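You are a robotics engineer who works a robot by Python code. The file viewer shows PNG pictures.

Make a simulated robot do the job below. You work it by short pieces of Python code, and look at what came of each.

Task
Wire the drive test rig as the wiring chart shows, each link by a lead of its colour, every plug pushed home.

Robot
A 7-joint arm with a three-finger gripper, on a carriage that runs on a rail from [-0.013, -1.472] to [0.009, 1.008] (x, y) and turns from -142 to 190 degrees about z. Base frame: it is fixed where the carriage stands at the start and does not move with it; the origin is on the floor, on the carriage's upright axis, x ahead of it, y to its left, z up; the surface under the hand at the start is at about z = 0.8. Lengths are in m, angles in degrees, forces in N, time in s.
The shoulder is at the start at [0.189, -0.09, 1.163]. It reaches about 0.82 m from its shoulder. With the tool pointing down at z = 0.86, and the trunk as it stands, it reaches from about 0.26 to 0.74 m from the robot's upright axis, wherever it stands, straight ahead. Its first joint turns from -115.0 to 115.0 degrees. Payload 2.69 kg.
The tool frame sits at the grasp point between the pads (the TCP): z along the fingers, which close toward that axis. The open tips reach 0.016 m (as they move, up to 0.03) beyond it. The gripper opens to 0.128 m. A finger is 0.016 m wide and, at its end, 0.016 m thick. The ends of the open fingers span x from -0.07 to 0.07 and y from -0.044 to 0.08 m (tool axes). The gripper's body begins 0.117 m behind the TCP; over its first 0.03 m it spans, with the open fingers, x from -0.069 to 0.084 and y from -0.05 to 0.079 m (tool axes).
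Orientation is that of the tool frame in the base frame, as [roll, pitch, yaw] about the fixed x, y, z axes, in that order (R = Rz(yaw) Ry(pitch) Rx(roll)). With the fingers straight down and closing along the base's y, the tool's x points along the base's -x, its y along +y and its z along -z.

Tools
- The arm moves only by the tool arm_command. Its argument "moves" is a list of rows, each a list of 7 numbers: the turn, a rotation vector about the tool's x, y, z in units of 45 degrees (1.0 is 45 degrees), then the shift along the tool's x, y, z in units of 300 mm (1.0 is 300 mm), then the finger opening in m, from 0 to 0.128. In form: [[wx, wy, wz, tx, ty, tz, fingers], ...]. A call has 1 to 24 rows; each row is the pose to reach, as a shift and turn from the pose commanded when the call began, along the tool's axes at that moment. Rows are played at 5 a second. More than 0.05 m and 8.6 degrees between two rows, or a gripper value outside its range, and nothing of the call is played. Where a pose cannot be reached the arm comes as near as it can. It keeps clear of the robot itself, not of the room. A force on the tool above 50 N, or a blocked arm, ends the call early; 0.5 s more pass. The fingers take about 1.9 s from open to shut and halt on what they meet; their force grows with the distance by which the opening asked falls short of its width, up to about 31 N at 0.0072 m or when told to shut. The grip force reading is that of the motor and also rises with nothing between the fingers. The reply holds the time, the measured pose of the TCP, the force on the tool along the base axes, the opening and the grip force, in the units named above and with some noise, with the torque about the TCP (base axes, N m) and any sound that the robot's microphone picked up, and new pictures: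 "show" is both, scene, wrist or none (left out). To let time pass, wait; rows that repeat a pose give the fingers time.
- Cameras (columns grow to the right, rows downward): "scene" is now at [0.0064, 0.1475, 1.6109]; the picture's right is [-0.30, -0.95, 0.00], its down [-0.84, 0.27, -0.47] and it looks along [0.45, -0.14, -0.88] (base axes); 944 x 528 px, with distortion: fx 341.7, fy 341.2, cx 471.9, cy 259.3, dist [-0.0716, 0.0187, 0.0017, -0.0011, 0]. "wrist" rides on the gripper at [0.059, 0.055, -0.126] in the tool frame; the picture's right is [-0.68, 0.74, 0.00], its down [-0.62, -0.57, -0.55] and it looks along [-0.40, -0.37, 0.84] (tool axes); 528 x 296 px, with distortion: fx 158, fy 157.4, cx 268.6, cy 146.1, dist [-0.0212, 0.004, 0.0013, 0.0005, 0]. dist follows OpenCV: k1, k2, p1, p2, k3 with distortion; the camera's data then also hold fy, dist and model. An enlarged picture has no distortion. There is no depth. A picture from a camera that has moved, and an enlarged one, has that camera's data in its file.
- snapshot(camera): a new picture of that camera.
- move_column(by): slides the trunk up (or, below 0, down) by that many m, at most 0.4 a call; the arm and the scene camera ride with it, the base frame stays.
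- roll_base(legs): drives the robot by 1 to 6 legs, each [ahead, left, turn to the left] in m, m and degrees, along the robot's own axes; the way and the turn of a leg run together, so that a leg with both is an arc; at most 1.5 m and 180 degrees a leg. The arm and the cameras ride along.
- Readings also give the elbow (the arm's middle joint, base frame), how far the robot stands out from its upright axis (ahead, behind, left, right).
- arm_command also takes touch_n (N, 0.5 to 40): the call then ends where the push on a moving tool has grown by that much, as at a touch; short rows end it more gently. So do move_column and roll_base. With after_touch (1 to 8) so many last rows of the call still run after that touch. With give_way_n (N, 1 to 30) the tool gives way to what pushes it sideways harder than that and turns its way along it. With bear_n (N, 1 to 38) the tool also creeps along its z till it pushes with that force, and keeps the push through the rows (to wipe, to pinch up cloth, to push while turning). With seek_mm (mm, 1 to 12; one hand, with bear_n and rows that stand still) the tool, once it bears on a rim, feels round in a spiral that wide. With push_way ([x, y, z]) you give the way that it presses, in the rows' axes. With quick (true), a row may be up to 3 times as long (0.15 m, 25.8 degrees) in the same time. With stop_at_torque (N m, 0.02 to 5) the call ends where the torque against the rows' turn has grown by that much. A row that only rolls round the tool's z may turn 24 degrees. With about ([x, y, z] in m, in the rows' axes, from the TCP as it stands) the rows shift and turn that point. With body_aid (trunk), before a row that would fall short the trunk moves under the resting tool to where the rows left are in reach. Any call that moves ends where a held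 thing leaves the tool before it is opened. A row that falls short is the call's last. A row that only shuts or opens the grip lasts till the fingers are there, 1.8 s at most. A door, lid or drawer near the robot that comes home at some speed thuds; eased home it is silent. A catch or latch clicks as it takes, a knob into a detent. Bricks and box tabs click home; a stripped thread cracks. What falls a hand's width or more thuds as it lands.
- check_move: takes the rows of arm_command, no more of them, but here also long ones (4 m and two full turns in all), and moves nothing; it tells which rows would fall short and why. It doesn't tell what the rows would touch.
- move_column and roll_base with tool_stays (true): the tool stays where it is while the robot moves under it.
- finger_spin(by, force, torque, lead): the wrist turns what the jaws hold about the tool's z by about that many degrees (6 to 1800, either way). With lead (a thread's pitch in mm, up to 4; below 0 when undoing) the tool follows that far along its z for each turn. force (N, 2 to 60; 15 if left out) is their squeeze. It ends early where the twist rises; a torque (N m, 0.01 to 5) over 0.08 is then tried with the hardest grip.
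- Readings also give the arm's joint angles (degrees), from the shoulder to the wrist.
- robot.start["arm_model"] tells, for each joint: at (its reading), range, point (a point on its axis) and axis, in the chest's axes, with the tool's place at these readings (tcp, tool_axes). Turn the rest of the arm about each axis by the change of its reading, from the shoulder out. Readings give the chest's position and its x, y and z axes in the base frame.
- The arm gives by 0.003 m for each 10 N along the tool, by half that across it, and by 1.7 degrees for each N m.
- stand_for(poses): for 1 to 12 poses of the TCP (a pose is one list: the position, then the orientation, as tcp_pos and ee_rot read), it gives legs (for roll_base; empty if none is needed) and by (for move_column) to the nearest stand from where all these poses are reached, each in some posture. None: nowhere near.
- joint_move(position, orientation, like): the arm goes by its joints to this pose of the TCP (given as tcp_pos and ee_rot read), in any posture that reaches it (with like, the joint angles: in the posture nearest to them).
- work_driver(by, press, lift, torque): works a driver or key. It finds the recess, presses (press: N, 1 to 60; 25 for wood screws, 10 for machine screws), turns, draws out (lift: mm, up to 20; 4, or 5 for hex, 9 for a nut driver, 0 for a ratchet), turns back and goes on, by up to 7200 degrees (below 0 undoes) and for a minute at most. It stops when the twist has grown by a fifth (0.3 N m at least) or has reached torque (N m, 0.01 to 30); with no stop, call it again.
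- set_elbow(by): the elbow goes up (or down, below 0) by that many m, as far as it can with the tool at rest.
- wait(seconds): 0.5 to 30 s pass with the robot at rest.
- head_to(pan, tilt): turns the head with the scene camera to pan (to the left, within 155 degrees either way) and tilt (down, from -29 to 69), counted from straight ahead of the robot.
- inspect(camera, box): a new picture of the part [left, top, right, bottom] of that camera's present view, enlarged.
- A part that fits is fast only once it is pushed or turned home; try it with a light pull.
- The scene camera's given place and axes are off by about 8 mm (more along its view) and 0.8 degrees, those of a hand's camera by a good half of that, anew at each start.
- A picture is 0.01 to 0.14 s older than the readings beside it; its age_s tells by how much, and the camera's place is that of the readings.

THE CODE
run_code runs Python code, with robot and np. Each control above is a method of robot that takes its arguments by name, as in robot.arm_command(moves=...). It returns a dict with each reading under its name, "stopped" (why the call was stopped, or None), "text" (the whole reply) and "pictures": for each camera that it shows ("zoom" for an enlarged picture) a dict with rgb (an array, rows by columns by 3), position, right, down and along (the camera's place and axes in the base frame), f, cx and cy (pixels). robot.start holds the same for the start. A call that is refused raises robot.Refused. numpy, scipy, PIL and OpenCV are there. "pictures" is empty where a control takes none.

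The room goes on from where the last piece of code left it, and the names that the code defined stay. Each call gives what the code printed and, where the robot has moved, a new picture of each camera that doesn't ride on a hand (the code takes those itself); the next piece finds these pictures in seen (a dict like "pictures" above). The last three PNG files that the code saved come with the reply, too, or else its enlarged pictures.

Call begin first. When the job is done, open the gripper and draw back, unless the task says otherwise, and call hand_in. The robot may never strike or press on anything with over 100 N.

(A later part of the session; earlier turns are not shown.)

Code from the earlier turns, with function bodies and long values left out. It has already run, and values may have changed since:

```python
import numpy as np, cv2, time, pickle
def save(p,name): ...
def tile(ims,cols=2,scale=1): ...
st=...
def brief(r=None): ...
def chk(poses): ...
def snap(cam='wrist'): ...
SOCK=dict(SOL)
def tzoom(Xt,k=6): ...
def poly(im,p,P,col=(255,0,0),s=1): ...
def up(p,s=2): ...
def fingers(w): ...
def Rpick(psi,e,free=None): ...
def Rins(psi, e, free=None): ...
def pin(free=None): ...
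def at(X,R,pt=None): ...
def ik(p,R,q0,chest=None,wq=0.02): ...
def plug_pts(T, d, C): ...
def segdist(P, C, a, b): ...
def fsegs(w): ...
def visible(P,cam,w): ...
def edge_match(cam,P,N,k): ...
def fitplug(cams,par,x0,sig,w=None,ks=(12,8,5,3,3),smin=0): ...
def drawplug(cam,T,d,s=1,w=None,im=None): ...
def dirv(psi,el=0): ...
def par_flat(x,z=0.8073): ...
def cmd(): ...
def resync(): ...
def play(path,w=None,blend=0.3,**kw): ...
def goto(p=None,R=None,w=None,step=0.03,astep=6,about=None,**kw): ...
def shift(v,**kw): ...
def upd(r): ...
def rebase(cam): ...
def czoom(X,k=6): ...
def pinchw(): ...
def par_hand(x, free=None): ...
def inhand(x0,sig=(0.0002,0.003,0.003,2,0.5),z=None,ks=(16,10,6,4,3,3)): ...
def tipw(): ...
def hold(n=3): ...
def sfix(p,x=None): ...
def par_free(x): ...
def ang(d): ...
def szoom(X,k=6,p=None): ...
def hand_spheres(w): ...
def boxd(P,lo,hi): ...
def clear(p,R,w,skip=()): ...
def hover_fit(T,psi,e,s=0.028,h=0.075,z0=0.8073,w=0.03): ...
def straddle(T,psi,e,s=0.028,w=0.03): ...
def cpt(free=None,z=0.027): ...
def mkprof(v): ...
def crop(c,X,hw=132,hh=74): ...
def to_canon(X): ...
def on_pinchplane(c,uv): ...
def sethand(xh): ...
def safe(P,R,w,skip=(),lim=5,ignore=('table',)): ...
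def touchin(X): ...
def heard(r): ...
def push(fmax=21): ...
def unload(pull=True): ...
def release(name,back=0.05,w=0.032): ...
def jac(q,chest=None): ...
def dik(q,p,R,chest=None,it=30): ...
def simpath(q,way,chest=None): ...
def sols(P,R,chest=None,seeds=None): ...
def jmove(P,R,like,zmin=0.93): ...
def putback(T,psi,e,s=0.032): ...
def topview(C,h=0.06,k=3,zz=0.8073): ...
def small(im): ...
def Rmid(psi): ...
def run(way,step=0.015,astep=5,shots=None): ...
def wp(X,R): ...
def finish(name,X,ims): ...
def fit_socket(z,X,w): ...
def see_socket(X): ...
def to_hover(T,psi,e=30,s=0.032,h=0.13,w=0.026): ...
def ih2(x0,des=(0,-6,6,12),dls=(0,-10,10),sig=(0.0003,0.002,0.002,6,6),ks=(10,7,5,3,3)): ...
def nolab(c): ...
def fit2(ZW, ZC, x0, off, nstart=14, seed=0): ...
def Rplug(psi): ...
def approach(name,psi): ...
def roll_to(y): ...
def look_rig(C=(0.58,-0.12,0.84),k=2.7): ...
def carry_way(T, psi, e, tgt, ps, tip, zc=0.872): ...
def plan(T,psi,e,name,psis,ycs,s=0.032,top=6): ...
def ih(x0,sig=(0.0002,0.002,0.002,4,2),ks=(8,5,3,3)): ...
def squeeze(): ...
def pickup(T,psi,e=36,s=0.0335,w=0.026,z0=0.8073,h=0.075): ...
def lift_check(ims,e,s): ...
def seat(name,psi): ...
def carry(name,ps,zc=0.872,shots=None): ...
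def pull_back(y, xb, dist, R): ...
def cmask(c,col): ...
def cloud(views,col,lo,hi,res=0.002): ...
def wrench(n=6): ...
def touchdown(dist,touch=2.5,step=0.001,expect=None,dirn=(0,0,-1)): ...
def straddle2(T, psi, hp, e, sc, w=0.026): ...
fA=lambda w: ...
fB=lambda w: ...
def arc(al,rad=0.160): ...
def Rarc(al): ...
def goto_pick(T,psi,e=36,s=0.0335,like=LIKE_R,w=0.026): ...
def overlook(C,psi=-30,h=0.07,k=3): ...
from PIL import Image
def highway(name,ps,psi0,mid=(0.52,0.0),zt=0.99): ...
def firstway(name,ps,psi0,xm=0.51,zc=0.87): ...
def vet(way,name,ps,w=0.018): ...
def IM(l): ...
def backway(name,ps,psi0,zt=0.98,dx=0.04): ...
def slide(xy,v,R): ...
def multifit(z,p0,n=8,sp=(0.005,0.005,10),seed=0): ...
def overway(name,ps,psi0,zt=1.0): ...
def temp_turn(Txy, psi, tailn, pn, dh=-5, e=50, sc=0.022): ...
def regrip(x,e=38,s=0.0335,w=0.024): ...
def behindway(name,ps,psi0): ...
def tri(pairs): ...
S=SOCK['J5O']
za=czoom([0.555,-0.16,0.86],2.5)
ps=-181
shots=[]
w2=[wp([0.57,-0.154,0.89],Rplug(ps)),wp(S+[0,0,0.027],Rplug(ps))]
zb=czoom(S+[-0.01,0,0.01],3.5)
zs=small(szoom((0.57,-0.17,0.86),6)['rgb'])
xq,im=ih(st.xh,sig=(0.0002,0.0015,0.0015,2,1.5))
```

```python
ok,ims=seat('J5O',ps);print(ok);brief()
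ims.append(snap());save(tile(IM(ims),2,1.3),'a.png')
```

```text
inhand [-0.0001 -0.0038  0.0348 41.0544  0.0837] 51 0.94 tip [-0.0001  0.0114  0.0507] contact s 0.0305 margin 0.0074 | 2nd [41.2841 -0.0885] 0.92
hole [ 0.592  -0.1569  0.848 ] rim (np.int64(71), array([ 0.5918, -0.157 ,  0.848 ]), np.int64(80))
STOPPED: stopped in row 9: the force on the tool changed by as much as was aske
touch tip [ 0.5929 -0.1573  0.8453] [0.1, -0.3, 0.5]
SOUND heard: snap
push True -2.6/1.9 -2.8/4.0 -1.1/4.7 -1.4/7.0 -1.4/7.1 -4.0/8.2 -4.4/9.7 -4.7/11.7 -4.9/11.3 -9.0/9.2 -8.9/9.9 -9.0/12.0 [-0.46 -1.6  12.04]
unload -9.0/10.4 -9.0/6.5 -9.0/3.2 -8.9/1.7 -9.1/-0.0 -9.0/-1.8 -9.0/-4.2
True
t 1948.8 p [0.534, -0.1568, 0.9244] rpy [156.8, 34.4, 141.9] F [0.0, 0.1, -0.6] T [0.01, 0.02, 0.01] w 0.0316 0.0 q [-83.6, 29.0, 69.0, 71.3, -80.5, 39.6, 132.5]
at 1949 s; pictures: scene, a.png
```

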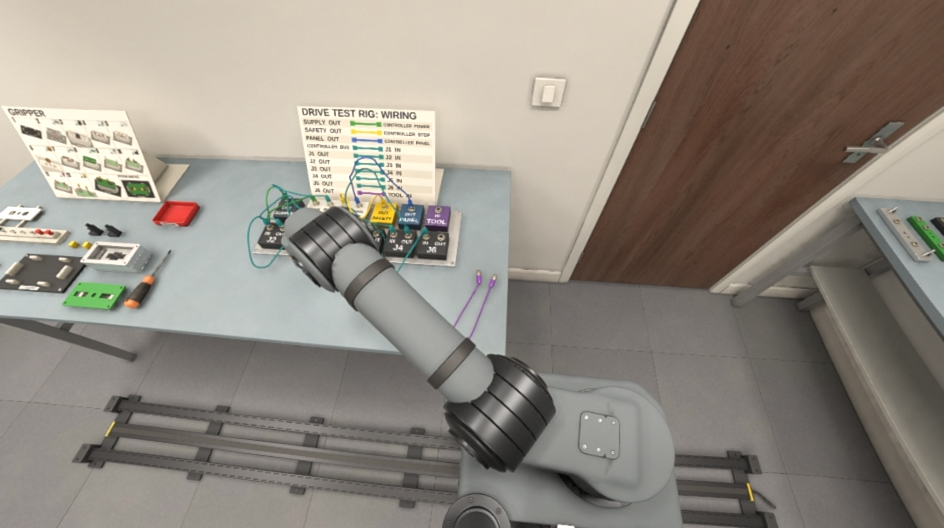

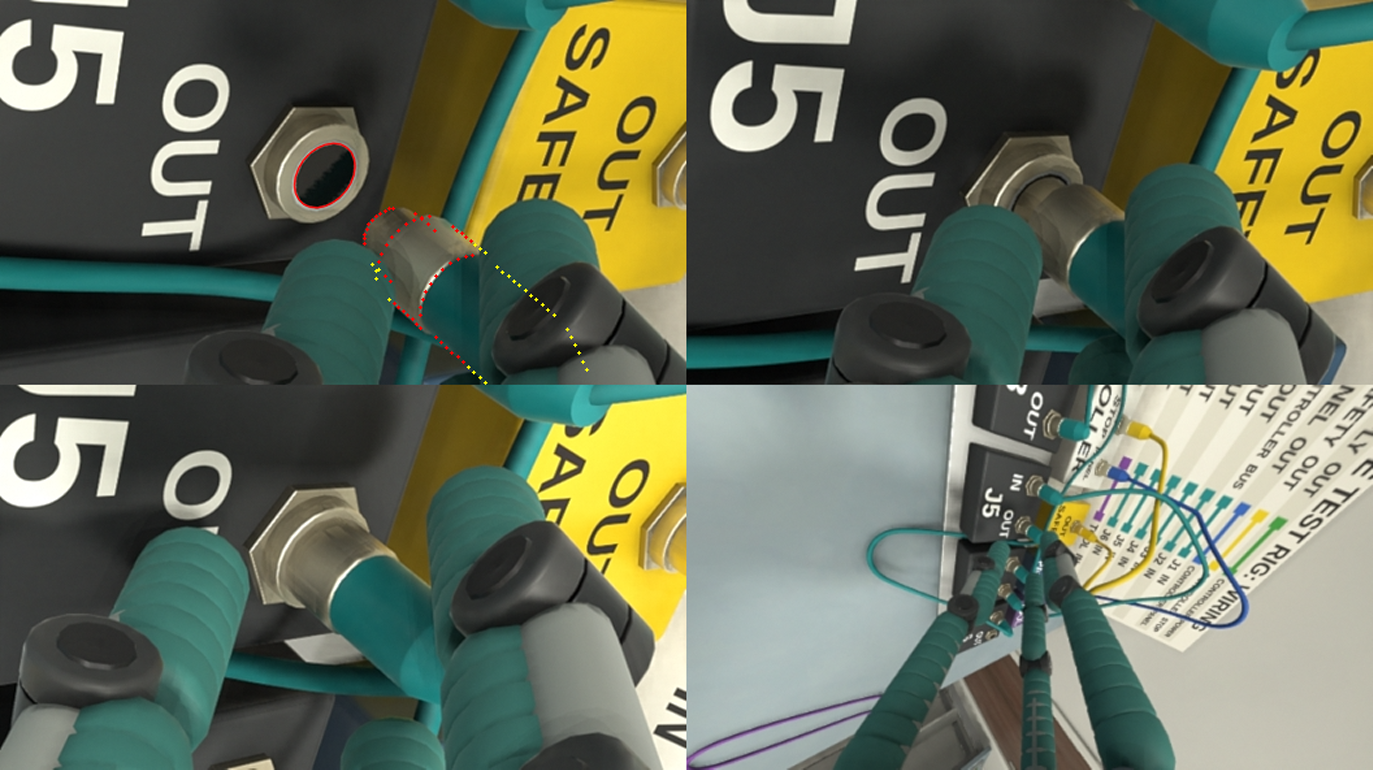

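```python
shift([-0.07,0,0.06],step=0.015);shift([-0.02,-0.10,0.07],step=0.025);brief()
P=np.array([0.44,-0.38,1.06]);R=Rins(-100,0);c=chk([(P,R)])['text'];print(c[:200])
goto(P,R,w=0.026,astep=7);brief()
roll_to(-0.79)
z,im=overlook((0.45,-0.47),psi=-30,h=0.11,k=2.2);brief()
z1=czoom([0.475,-0.48,0.8073],4)
x=multifit(z1,[0.50,-0.465,10],n=14,sp=(0.006,0.006,6))
xr=multifit(z1,[0.492,-0.51,-10],n=14,sp=(0.006,0.006,6))
i1=drawplug(z1,*par_flat(x),w=0.026);drawplug(z1,*par_flat(xr),1,0.026,i1)
Image.fromarray(im).resize((im.shape[1]*2,im.shape[0]*2),Image.LANCZOS).save('a.png');save(tile([i1],1,1.5),'b.png')
```

```text
t 1952.2 p [0.4435, -0.256, 1.055] rpy [156.7, 34.4, 141.9] F [0.8, -0.2, 0.0] T [0.02, -0.01, 0.0] w 0.0316 0.1 q [-99.7, 49.0, 34.3, 111.8, -90.6, 35.1, 143.3]
every row is in reach
t 1955.3 p [0.4394, -0.3804, 1.0591] rpy [-180.0, 0.1, -130.0] F [-0.3, -0.1, 0.7] T [0.04, 0.01, 0.01] w 0.0253 0.2 q [-29.4, -14.2, 21.7, 112.7, -14.0, 53.1, -22.0]
[-0.0096, -0.789, -1.6]
t 1961.2 p [0.4578, -0.4431, 0.9591] rpy [-180.0, 0.1, -59.9] F [0.01, 0.04, 0.11] T [0.02, 0.03, -0.04] w 0.0253 0.1 q [-24.6, -24.8, 43.3, 101.2, -10.6, 41.3, -83.1]
multifit (array([ 0.5068, -0.4695,  5.6346]), 91, 0.945054945054945)
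multifit (array([  0.4953,  -0.5185, -17.116 ]), 88, 0.9545454545454546)
at 1961 s; pictures: scene, a.png, b.png
```

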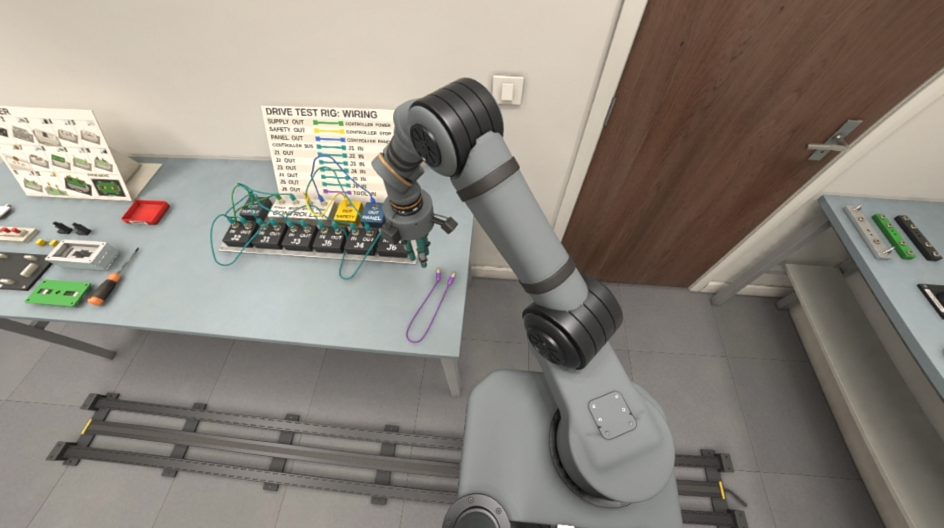

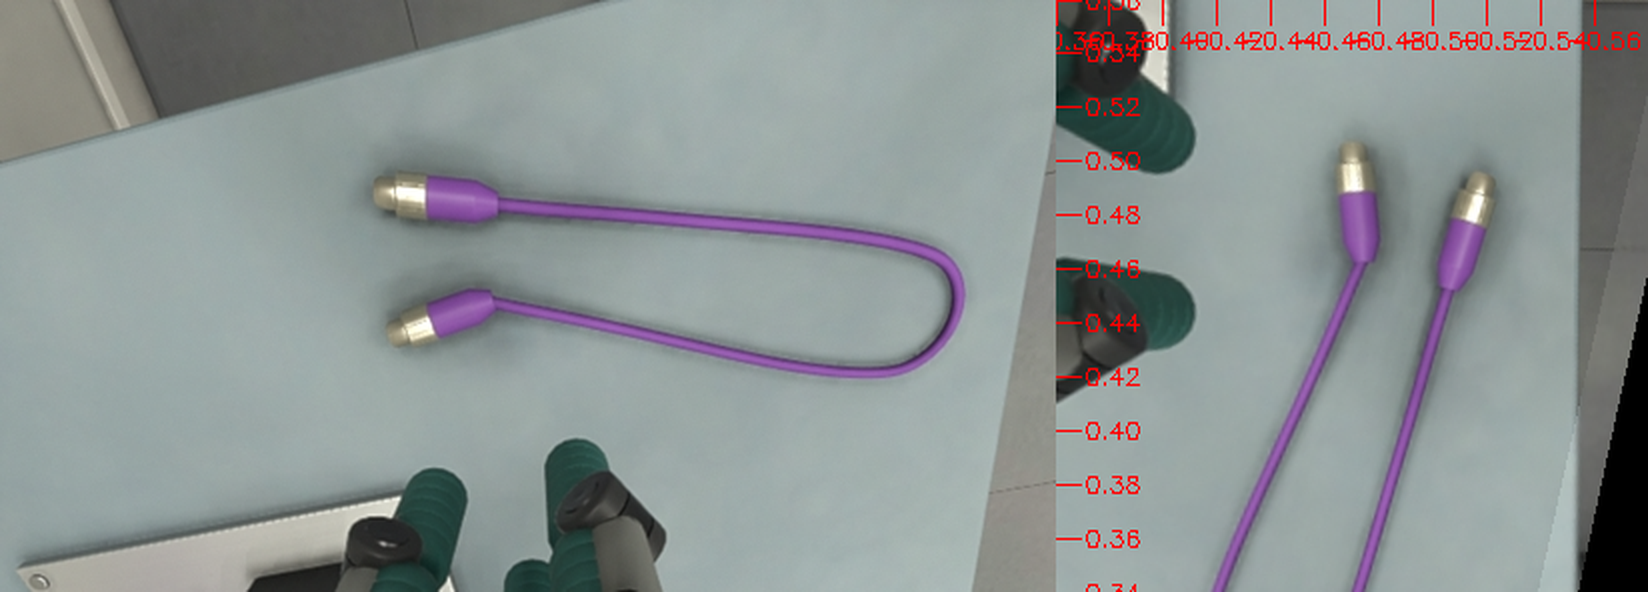

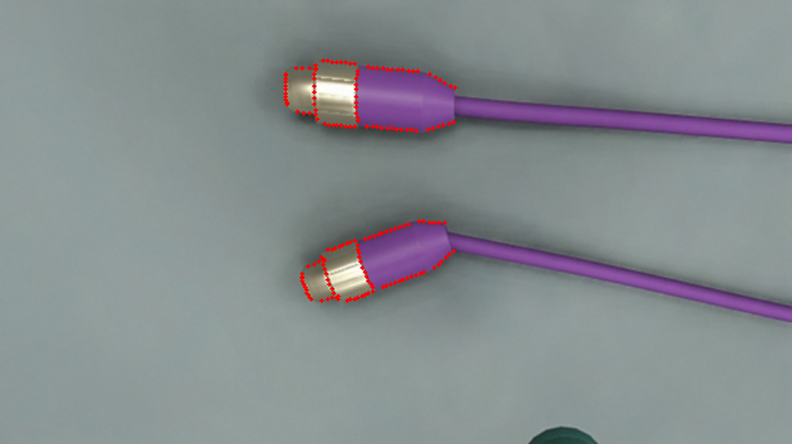

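```python
shift([0,0,0.06])
T,d=par_flat(x);R=Rpick(x[2],36);P=at(T-0.0335*d,R)
Q,err,m=simpath(np.array(st.r['joint angles']),[(st.cp,st.cR),(P+[0,0,0.17],R),(P,R)]);print(np.round(Q[-1]),err,m.min(),np.abs(Q[:,5]).min())
assert to_hover(T,x[2],e=36,s=0.0335,h=0.17)
xh,ims=pickup(T,x[2])
brief();shots=[];ps=-78
if xh is not None and st.margin>0.004:
    S=SOCK['J6O']
    way=[wp([0.49,-0.40,0.85],Rpick(0,45)),wp([0.48,-0.36,0.865],Rpick(-8,65)),wp([0.49,-0.35,0.872],Rins(-45,15)),wp([0.52,S[1],0.876],Rplug(ps)),wp(S+[0,0,0.027],Rplug(ps))]
    if vet(way,'J6O',ps): ok=run(way,step=0.01,shots=shots);brief()
save(tile(IM(ims+shots),3,1.1),'a.png')
```

```text
[ -14.  -72.   83.  112. -130.   68.   28.] 0.0001373798605607444 11.995777110764095 32.378218581319125
t 1964.6 p [0.4612, -0.4726, 0.9962] rpy [-145.6, -44.8, -39.0] F [0.0, 0.2, -0.2] T [-0.04, 0.01, -0.04] w 0.0253 0.0 q [-12.6, -73.2, 46.9, 133.4, -118.9, 63.5, 13.0]
fit [ 0.5094 -0.4695  6.101 ] 87 0.9195402298850575
STOPPED: stopped in row 19: the force on the tool changed by as much as was ask
pinch rel [-0.0012  0.001   0.0049] [-0.8, -0.1, 0.1]
STOPPED: stopped in row 8: the force on the tool changed by as much as was aske
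w 0.0182 30.3 touch z 0.8108 [0.75, 0.56, 4.77] [0.54, -0.82, 3.73]
inhand [-0.     -0.0036  0.0331 36.8774 -0.0474] 44 0.91 tip [-0.      0.0084  0.0506] contact s 0.0284 margin 0.0073 | 2nd [37.1176  0.174 ] 0.91
t 1979.8 p [0.4624, -0.4744, 0.8531] rpy [-145.5, -44.5, -38.5] F [0.07, 0.1, -0.29] T [0.01, 0.01, 0.0] w 0.0182 30.7 q [-10.7, -74.7, 77.8, 115.4, -129.4, 67.8, 26.6]
-78 [ -24.   -1.   78.   59.   38.   56. -101.] 0.0002 32 31 [{}, {}, {}, {}, {}] {'front': (5, 0)} every row is in reach
t 1993.2 p [0.5952, -0.3758, 0.9193] rpy [159.5, 31.3, -113.7] F [-0.12, 0.15, -0.11] T [0.0, 0.01, -0.01] w 0.0182 30.5 q [-21.5, -4.7, 71.1, 64.7, 36.5, 56.5, -99.5]
at 1993 s; pictures: scene, a.png
```

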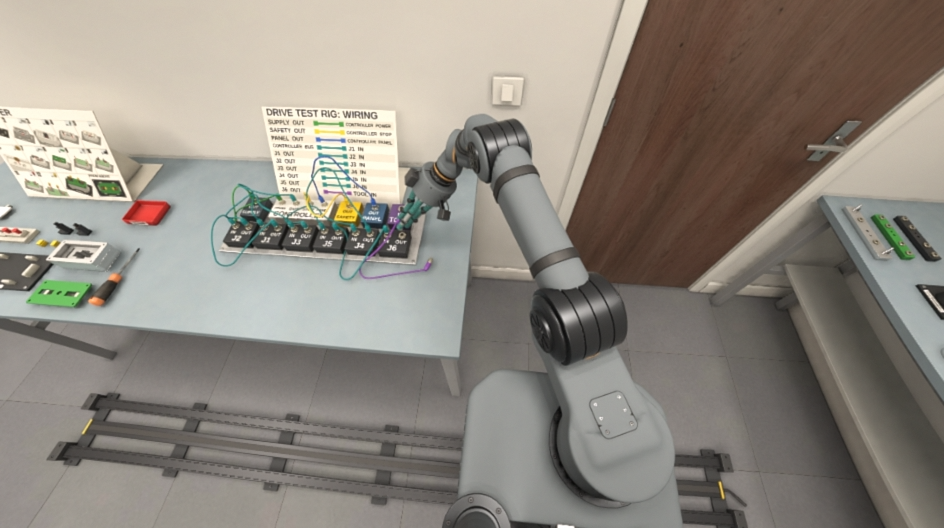

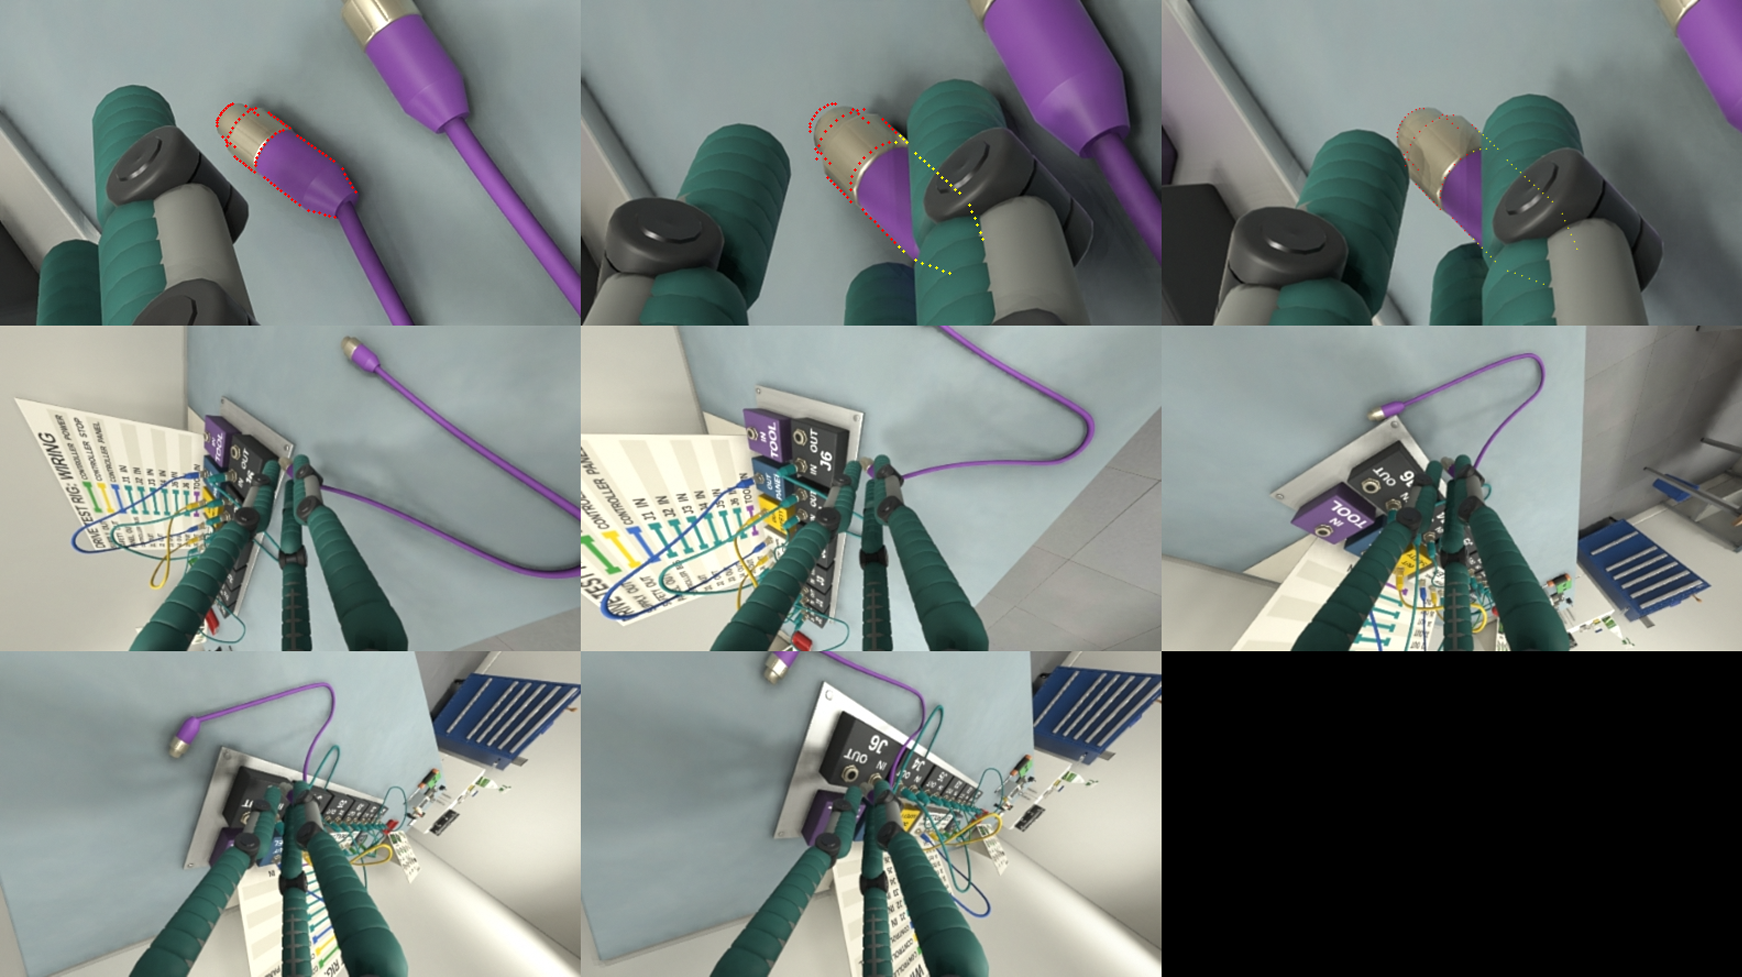

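```python
ok,ims=seat('J6O',-78);print(ok);brief()
if ok:
    shift([-0.04,-0.03,0.04]);shift([-0.06,-0.03,0.03]);upd(robot.wait(seconds=2))
ims.append(snap());save(tile(IM(ims),2,1.3),'a.png')
zz=look_rig((0.54,-0.38,0.84),4.2);Image.fromarray(zz['rgb']).save('b.png')
```

```text
inhand [-0.     -0.0029  0.0323 37.389  -0.9468] 49 0.96 tip [-0.0006  0.0087  0.0495] contact s 0.0285 margin 0.0062 | 2nd [36.7501 -1.0014] 0.96
hole [ 0.591  -0.3537  0.848 ] rim (np.int64(68), array([ 0.5908, -0.3539,  0.848 ]), np.int64(79))
STOPPED: stopped in row 9: the force on the tool changed by as much as was aske
touch tip [ 0.5913 -0.3546  0.8467] [-0.3, -0.1, -0.2]
SOUND heard: snap
push True -1.2/2.6 -1.6/4.3 -1.9/5.5 -2.1/7.1 -2.2/8.0 -2.6/9.5 -4.3/11.3 -6.4/9.0 -8.4/8.7 -8.4/10.5 -8.5/13.4 [-1.19 -0.72 13.44]
unload -8.5/9.8 -8.6/5.8 -8.6/2.8 -8.5/0.4 -8.6/-1.5 -8.3/-4.9
True
t 2013.0 p [0.6018, -0.4062, 0.926] rpy [159.6, 31.9, -113.9] F [0.4, 0.3, -0.1] T [0.02, -0.02, 0.02] w 0.0316 0.0 q [-18.7, -4.8, 69.0, 68.4, 37.2, 56.9, -103.4]
at 2018 s; pictures: scene, a.png, b.png
```

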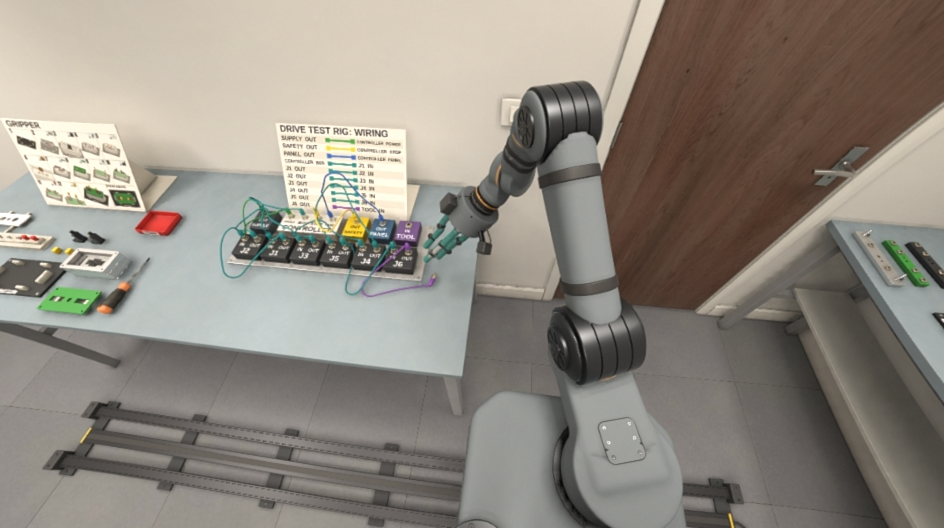

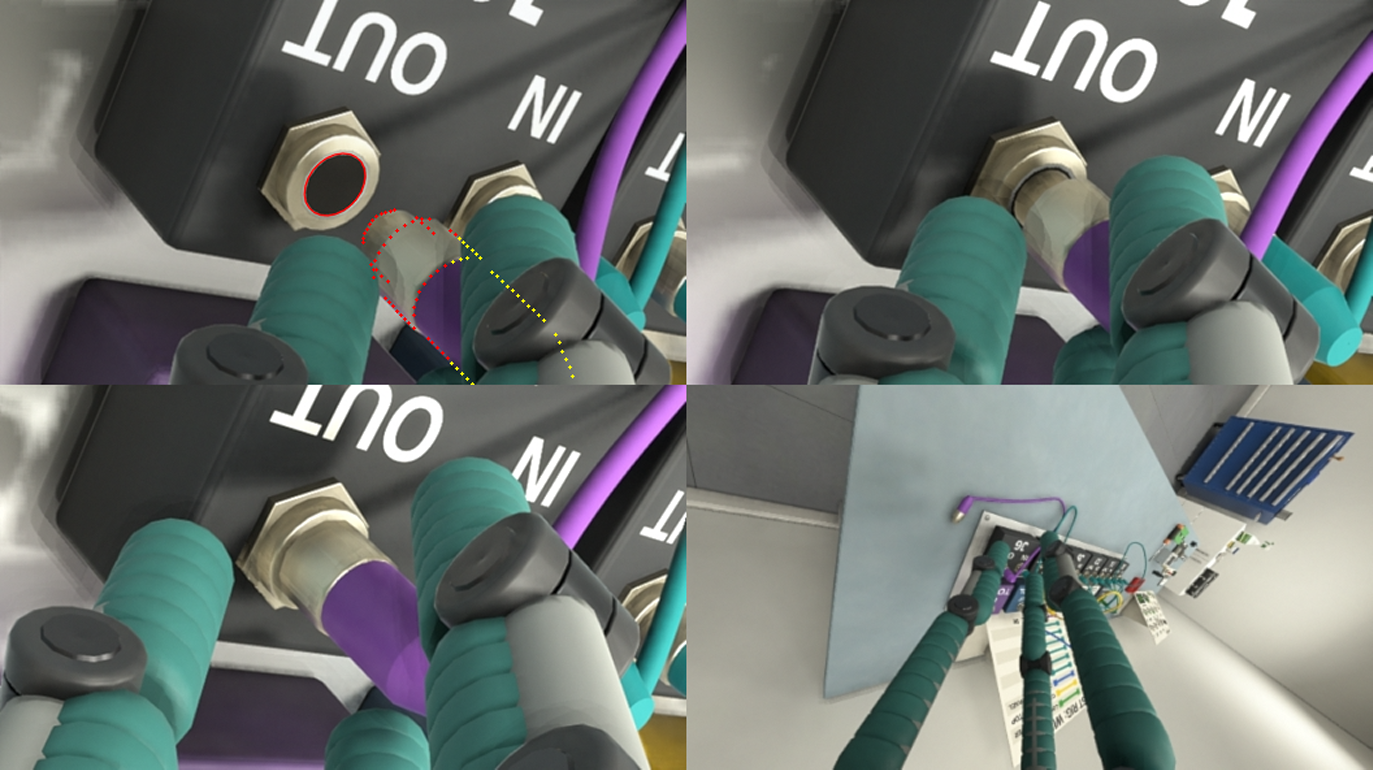

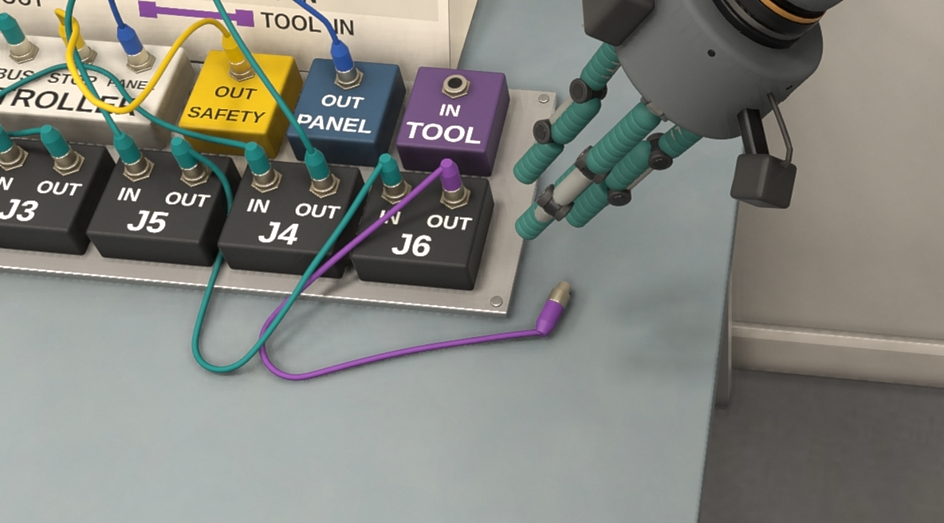

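```python
z,im=overlook((0.51,-0.44),psi=-30,h=0.06,k=3.5);brief()
x=multifit(z,[0.545,-0.44,-12],n=16,sp=(0.007,0.007,6))
im[:,:528]=drawplug(z,*par_flat(x),w=0.026)
Image.fromarray(im).resize((im.shape[1]*2,im.shape[0]*2),Image.LANCZOS).save('a.png')
st.tip,st.dir=par_hand([0,-0.0036,0.034,38,0]);st.e=38
for ps in (-100,-115,-130,-150): print(ps,clear(*wp(SOCK['TOOL']-[0,0,0.012],Rplug(ps)),0.03))
res=plan(x[:2],x[2],38,'TOOL',[-100,-115,-130,-150],[-0.79,-0.72,-0.65],s=0.0335,top=8)
```

```text
t 2021.8 p [0.515, -0.4136, 0.9604] rpy [179.8, 0.0, -59.8] F [0.01, -0.03, 0.04] T [0.0, 0.03, -0.02] w 0.0256 0.1 q [-32.1, -11.9, 52.2, 81.1, -14.3, 54.5, -92.5]
multifit (array([  0.5464,  -0.4395, -14.4167]), 91, 0.967032967032967)
-100 {'back': (4, 0)}
-115 {'back': (4, 0)}
-130 {'back': (4, 0)}
-150 {'back': (4, 0)}
(43, -0.79, -115, array([ -37.,  -36.,   68.,  104., -104.,   61.,    4.]), array([-28.,  -1.,  77.,  62.,  62.,  28., -76.]))
(43, -0.72, -100, array([ 12., -92.,  72.,  88., -91.,  65., -12.]), array([ -1., -24.,  83.,  47.,  41.,  46., -78.]))
(43, -0.72, -115, array([ 12., -92.,  72.,  88., -91.,  65., -12.]), array([ 10., -43.,  78.,  60.,  59.,  26., -69.]))
(41, -0.79, -115, array([  2., -83.,  77.,  73., -85.,  70., -25.]), array([  1., -38.,  84.,  45.,  41.,  28., -46.]))
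(39, -0.72, -100, array([ -11.,  -67.,   68.,  108., -102.,   61.,    7.]), array([-15.,  -6.,  80.,  54.,  45.,  47., -86.]))
(39, -0.72, -115, array([ -11.,  -67.,   68.,  108., -102.,   61.,    7.]), array([-11., -15.,  73.,  74.,  77.,  27., -94.]))
(37, -0.65, -100, array([  21.,  -98.,   69.,  102., -100.,   61.,    2.]), array([  2., -21.,  78.,  61.,  48.,  46., -93.]))
(37, -0.65, -115, array([  21.,  -98.,   69.,  102., -100.,   61.,    2.]), array([ 13., -39.,  73.,  73.,  75.,  28., -93.]))
at 2022 s; pictures: scene, a.png
```

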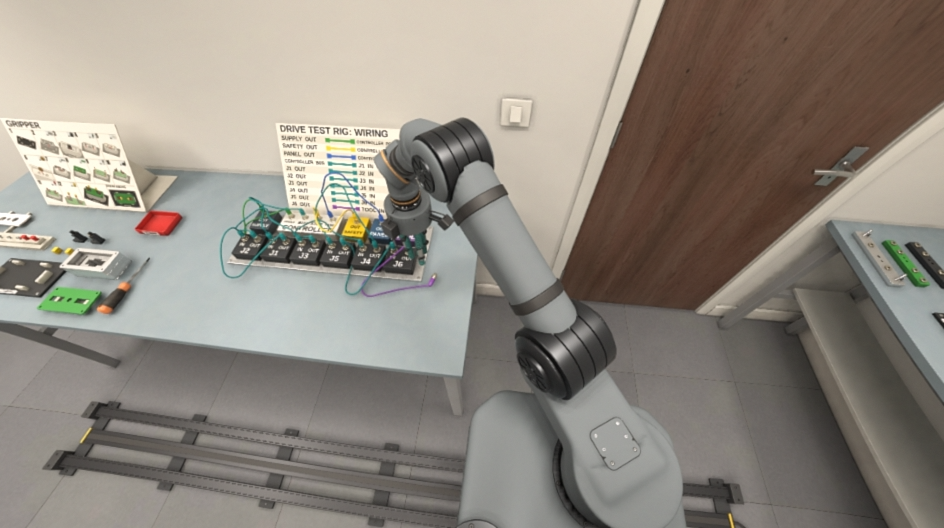

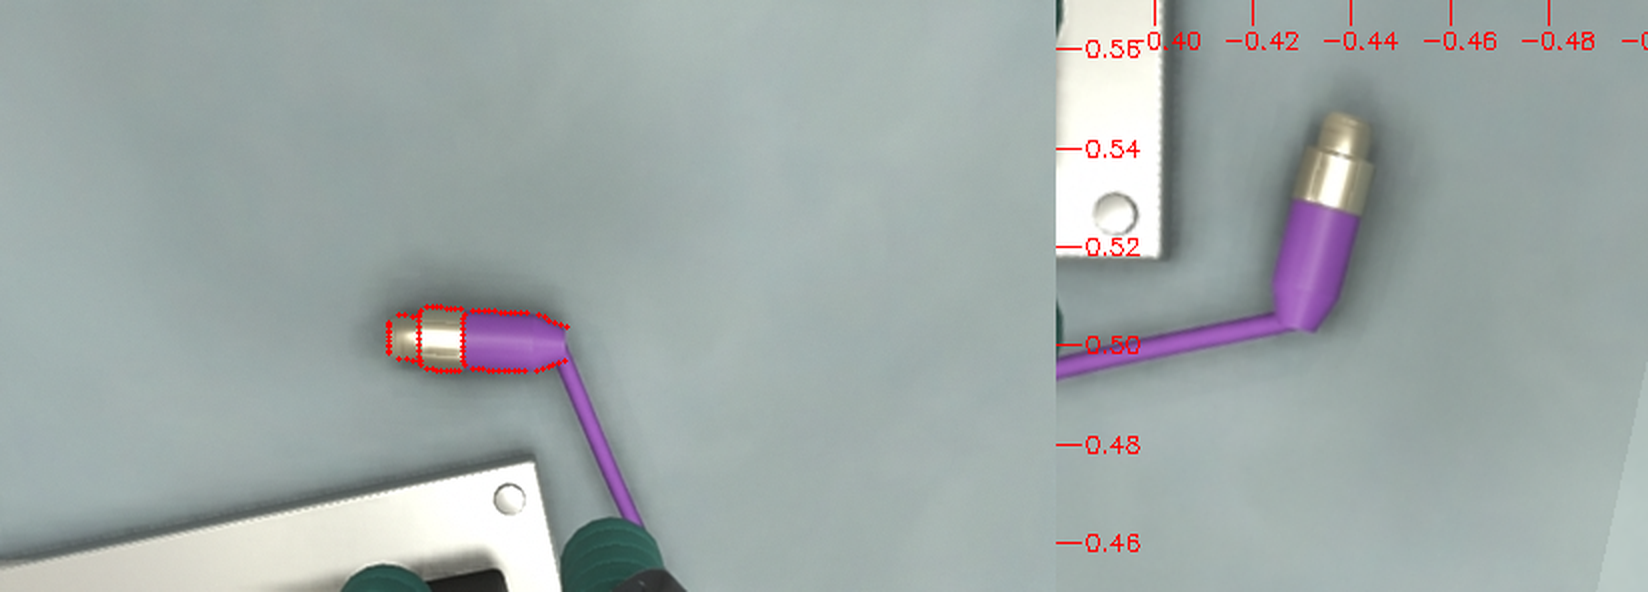

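```python
shift([-0.02,0,0.05])
T,d=par_flat(x);R=Rpick(x[2],38);print(clear(at(T-0.0335*d+[0,0,0.0045],R),R,0.024))
assert to_hover(T,x[2],e=38,s=0.0335,h=0.16,w=0.024)
xh,ims=pickup(T,x[2],e=38,s=0.0335,w=0.024)
brief();shots=[];ps=-115
if xh is not None and st.margin>0.004:
    S=SOCK['TOOL'];T=tipw()
    way=[wp([T[0],T[1],0.89],Rpick(-18,65)),wp([0.58,-0.45,0.95],Rins(-55,15)),wp([0.66,-0.42,0.97],Rins(-95,30)),wp([S[0],-0.37,0.94],Rplug(ps)),wp(S+[0,0,0.027],Rplug(ps))]
    if vet(way,'TOOL',ps): ok=run(way,step=0.012,shots=shots);brief()
save(tile(IM(ims+shots),3,1.1),'a.png')
zz=look_rig((0.62,-0.32,0.86),4.5);Image.fromarray(zz['rgb']).save('b.png')
```

```text
{'table': (5, 0), 'plate': (1, 0)}
t 2024.6 p [0.5022, -0.4285, 0.987] rpy [-147.5, -42.9, -57.2] F [-0.3, 0.1, -0.2] T [0.0, -0.02, 0.0] w 0.0237 0.1 q [-39.4, -33.2, 51.7, 113.8, -99.7, 61.0, -5.0]
fit [  0.5449  -0.4397 -14.2807] 88 0.9204545454545454
STOPPED: stopped in row 19: the force on the tool changed by as much as was ask
pinch rel [ 0.0001 -0.0008  0.0037] [-1.2, 0.8, 1.1]
STOPPED: stopped in row 7: the force on the tool changed by as much as was aske
w 0.0186 30.8 touch z 0.811 [-1.69, -0.67, 6.77] [-1.38, -1.03, 3.82]
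inhand [ 0.     -0.0036  0.0347 39.7692 -4.8135] 52 0.9 tip [-0.0029  0.0107  0.0508] contact s 0.0303 margin 0.0078 | 2nd [39.7394 -4.889 ] 0.9
t 2038.3 p [0.501, -0.4291, 0.8551] rpy [-147.3, -43.1, -57.7] F [0.22, 0.06, -0.4] T [0.02, 0.01, 0.01] w 0.0186 31.3 q [-40.7, -31.7, 76.7, 99.8, -108.5, 60.7, 9.3]
-115 [-44.  20.  76.  67.  75.  26. -95.] 0.0002 40 26 [{}, {}, {}, {}, {}] {'back': (3, 0)} every row is in reach
t 2051.3 p [0.6822, -0.3532, 0.922] rpy [162.6, 36.4, -149.0] F [0.57, -0.19, -0.19] T [0.0, 0.0, -0.01] w 0.0186 30.9 q [-42.5, 17.5, 68.8, 71.9, 70.6, 26.1, -89.5]
at 2052 s; pictures: scene, a.png, b.png
```

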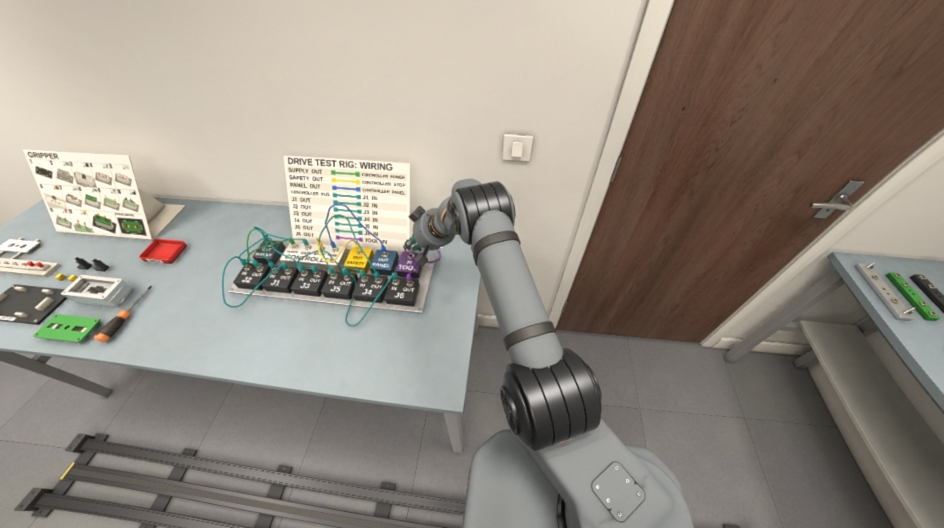

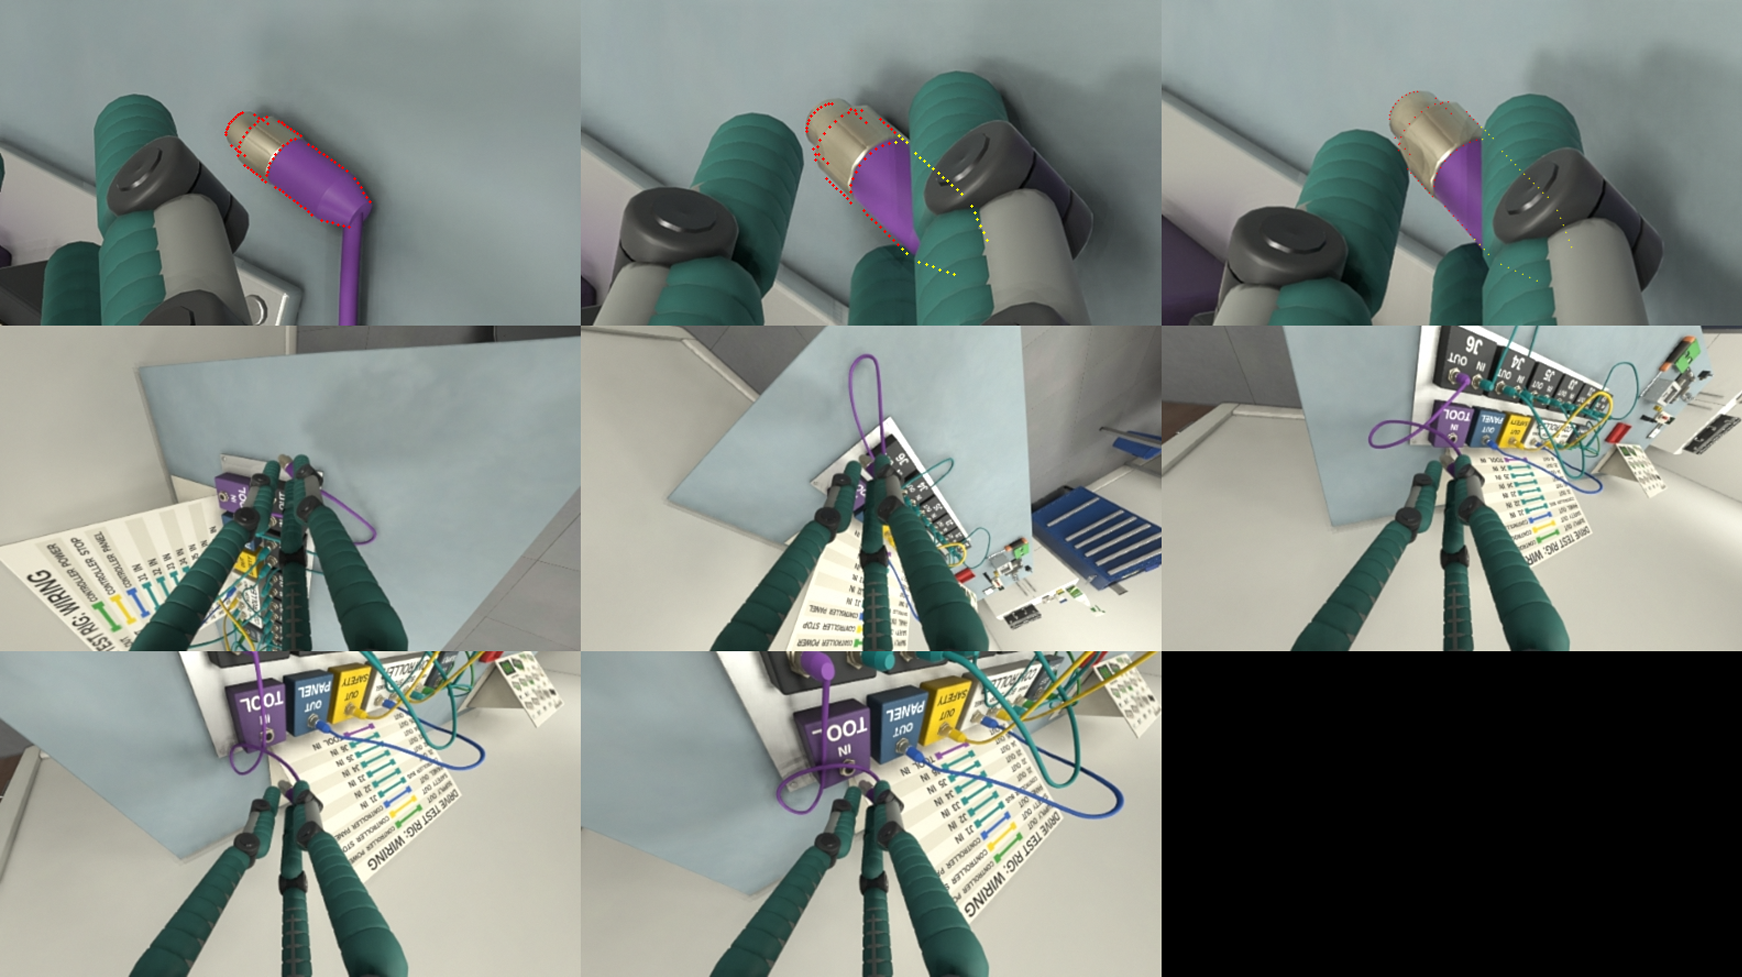

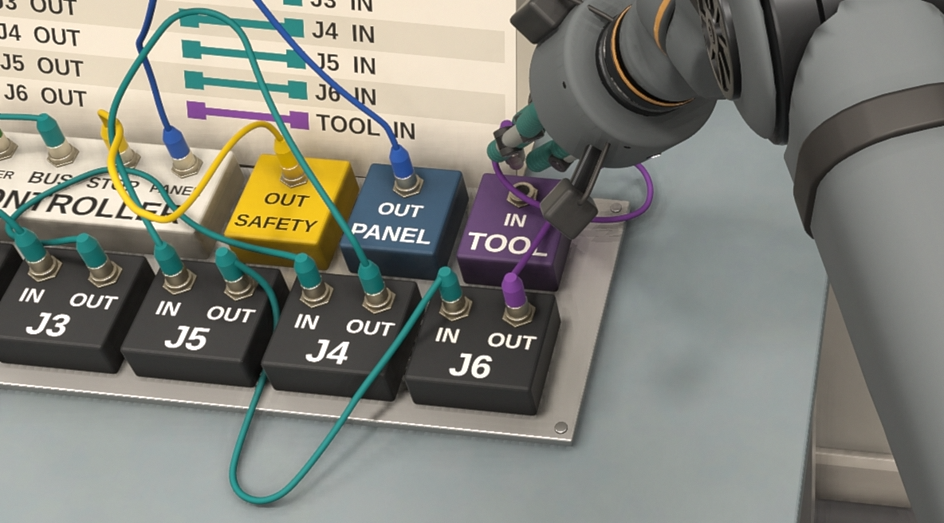

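```python
S=SOCK['TOOL'];za=czoom(S+[0,-0.01,0.01],3.5);zs=szoom(S+[0,-0.02,0.01],6)
Image.fromarray(zs['rgb']).save('b.png');save(tile([za['rgb']],1,2),'a.png');print(S,tipw())
```

```text
[ 0.694  -0.3328  0.848 ] [ 0.6939 -0.3326  0.8754]
at 2052 s; pictures: b.png, a.png
```

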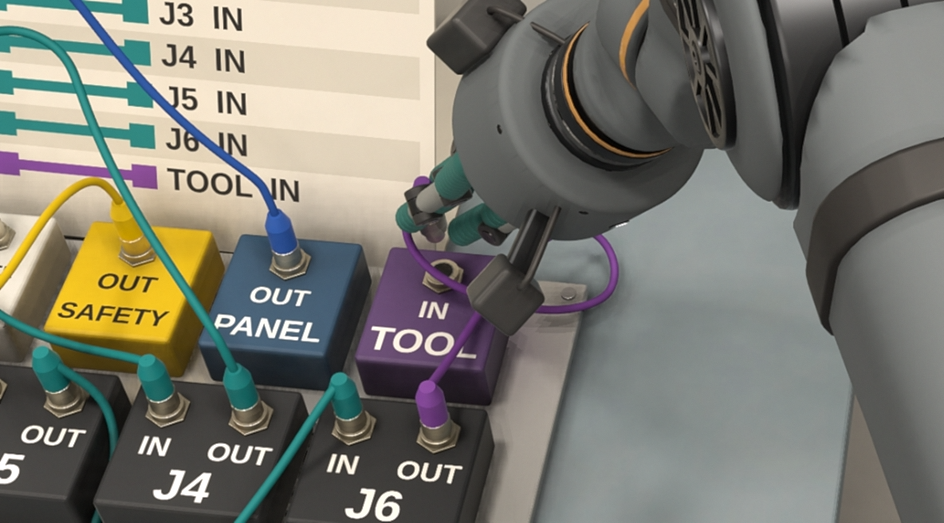

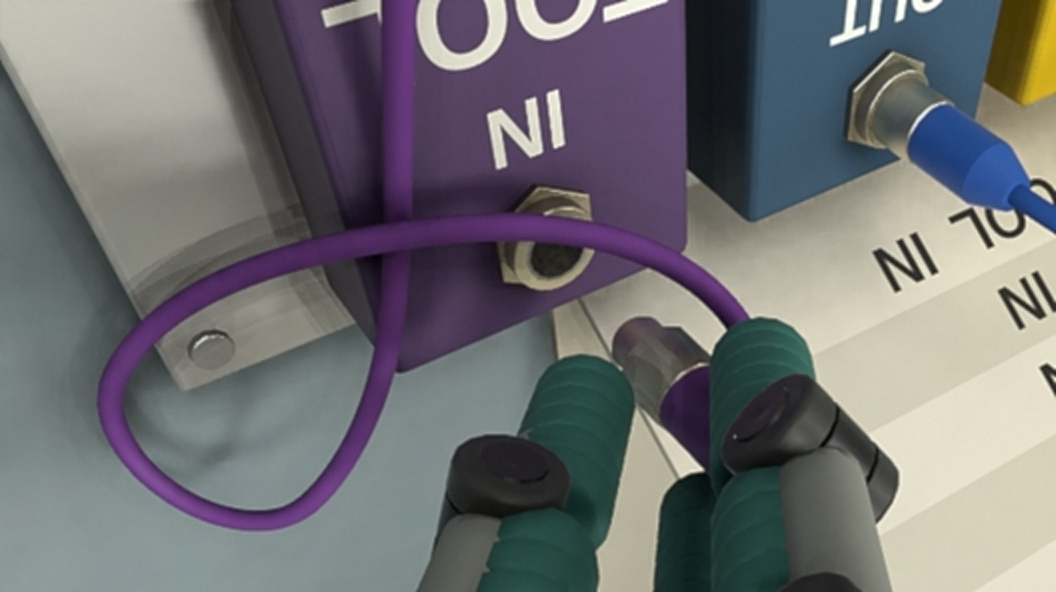

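```python
zs=[];shots=[]
w2=[wp([0.68,-0.345,1.0],Rplug(-115)),wp([0.66,-0.36,1.10],Rplug(-115)),wp([0.65,-0.36,1.15],Rplug(-115))]
print([safe(P,R,0.018) for P,R in w2],chk(w2)['text'][:200])
for w_ in w2:
    if not run([w_],step=0.012,shots=shots): break
    zs.append(small(szoom((0.64,-0.35,0.98),3.2)['rgb']))
brief();save(tile(zs+IM(shots),3,1.15),'a.png')
```

```text
[{}, {}, {}] every row is in reach
t 2060.4 p [0.636, -0.382, 1.1962] rpy [162.0, 36.6, -149.3] F [0.51, -0.01, -0.4] T [0.01, 0.01, 0.01] w 0.0186 30.9 q [-38.3, 13.1, 28.8, 81.7, 23.0, 47.4, -46.9]
at 2061 s; pictures: scene, a.png
```

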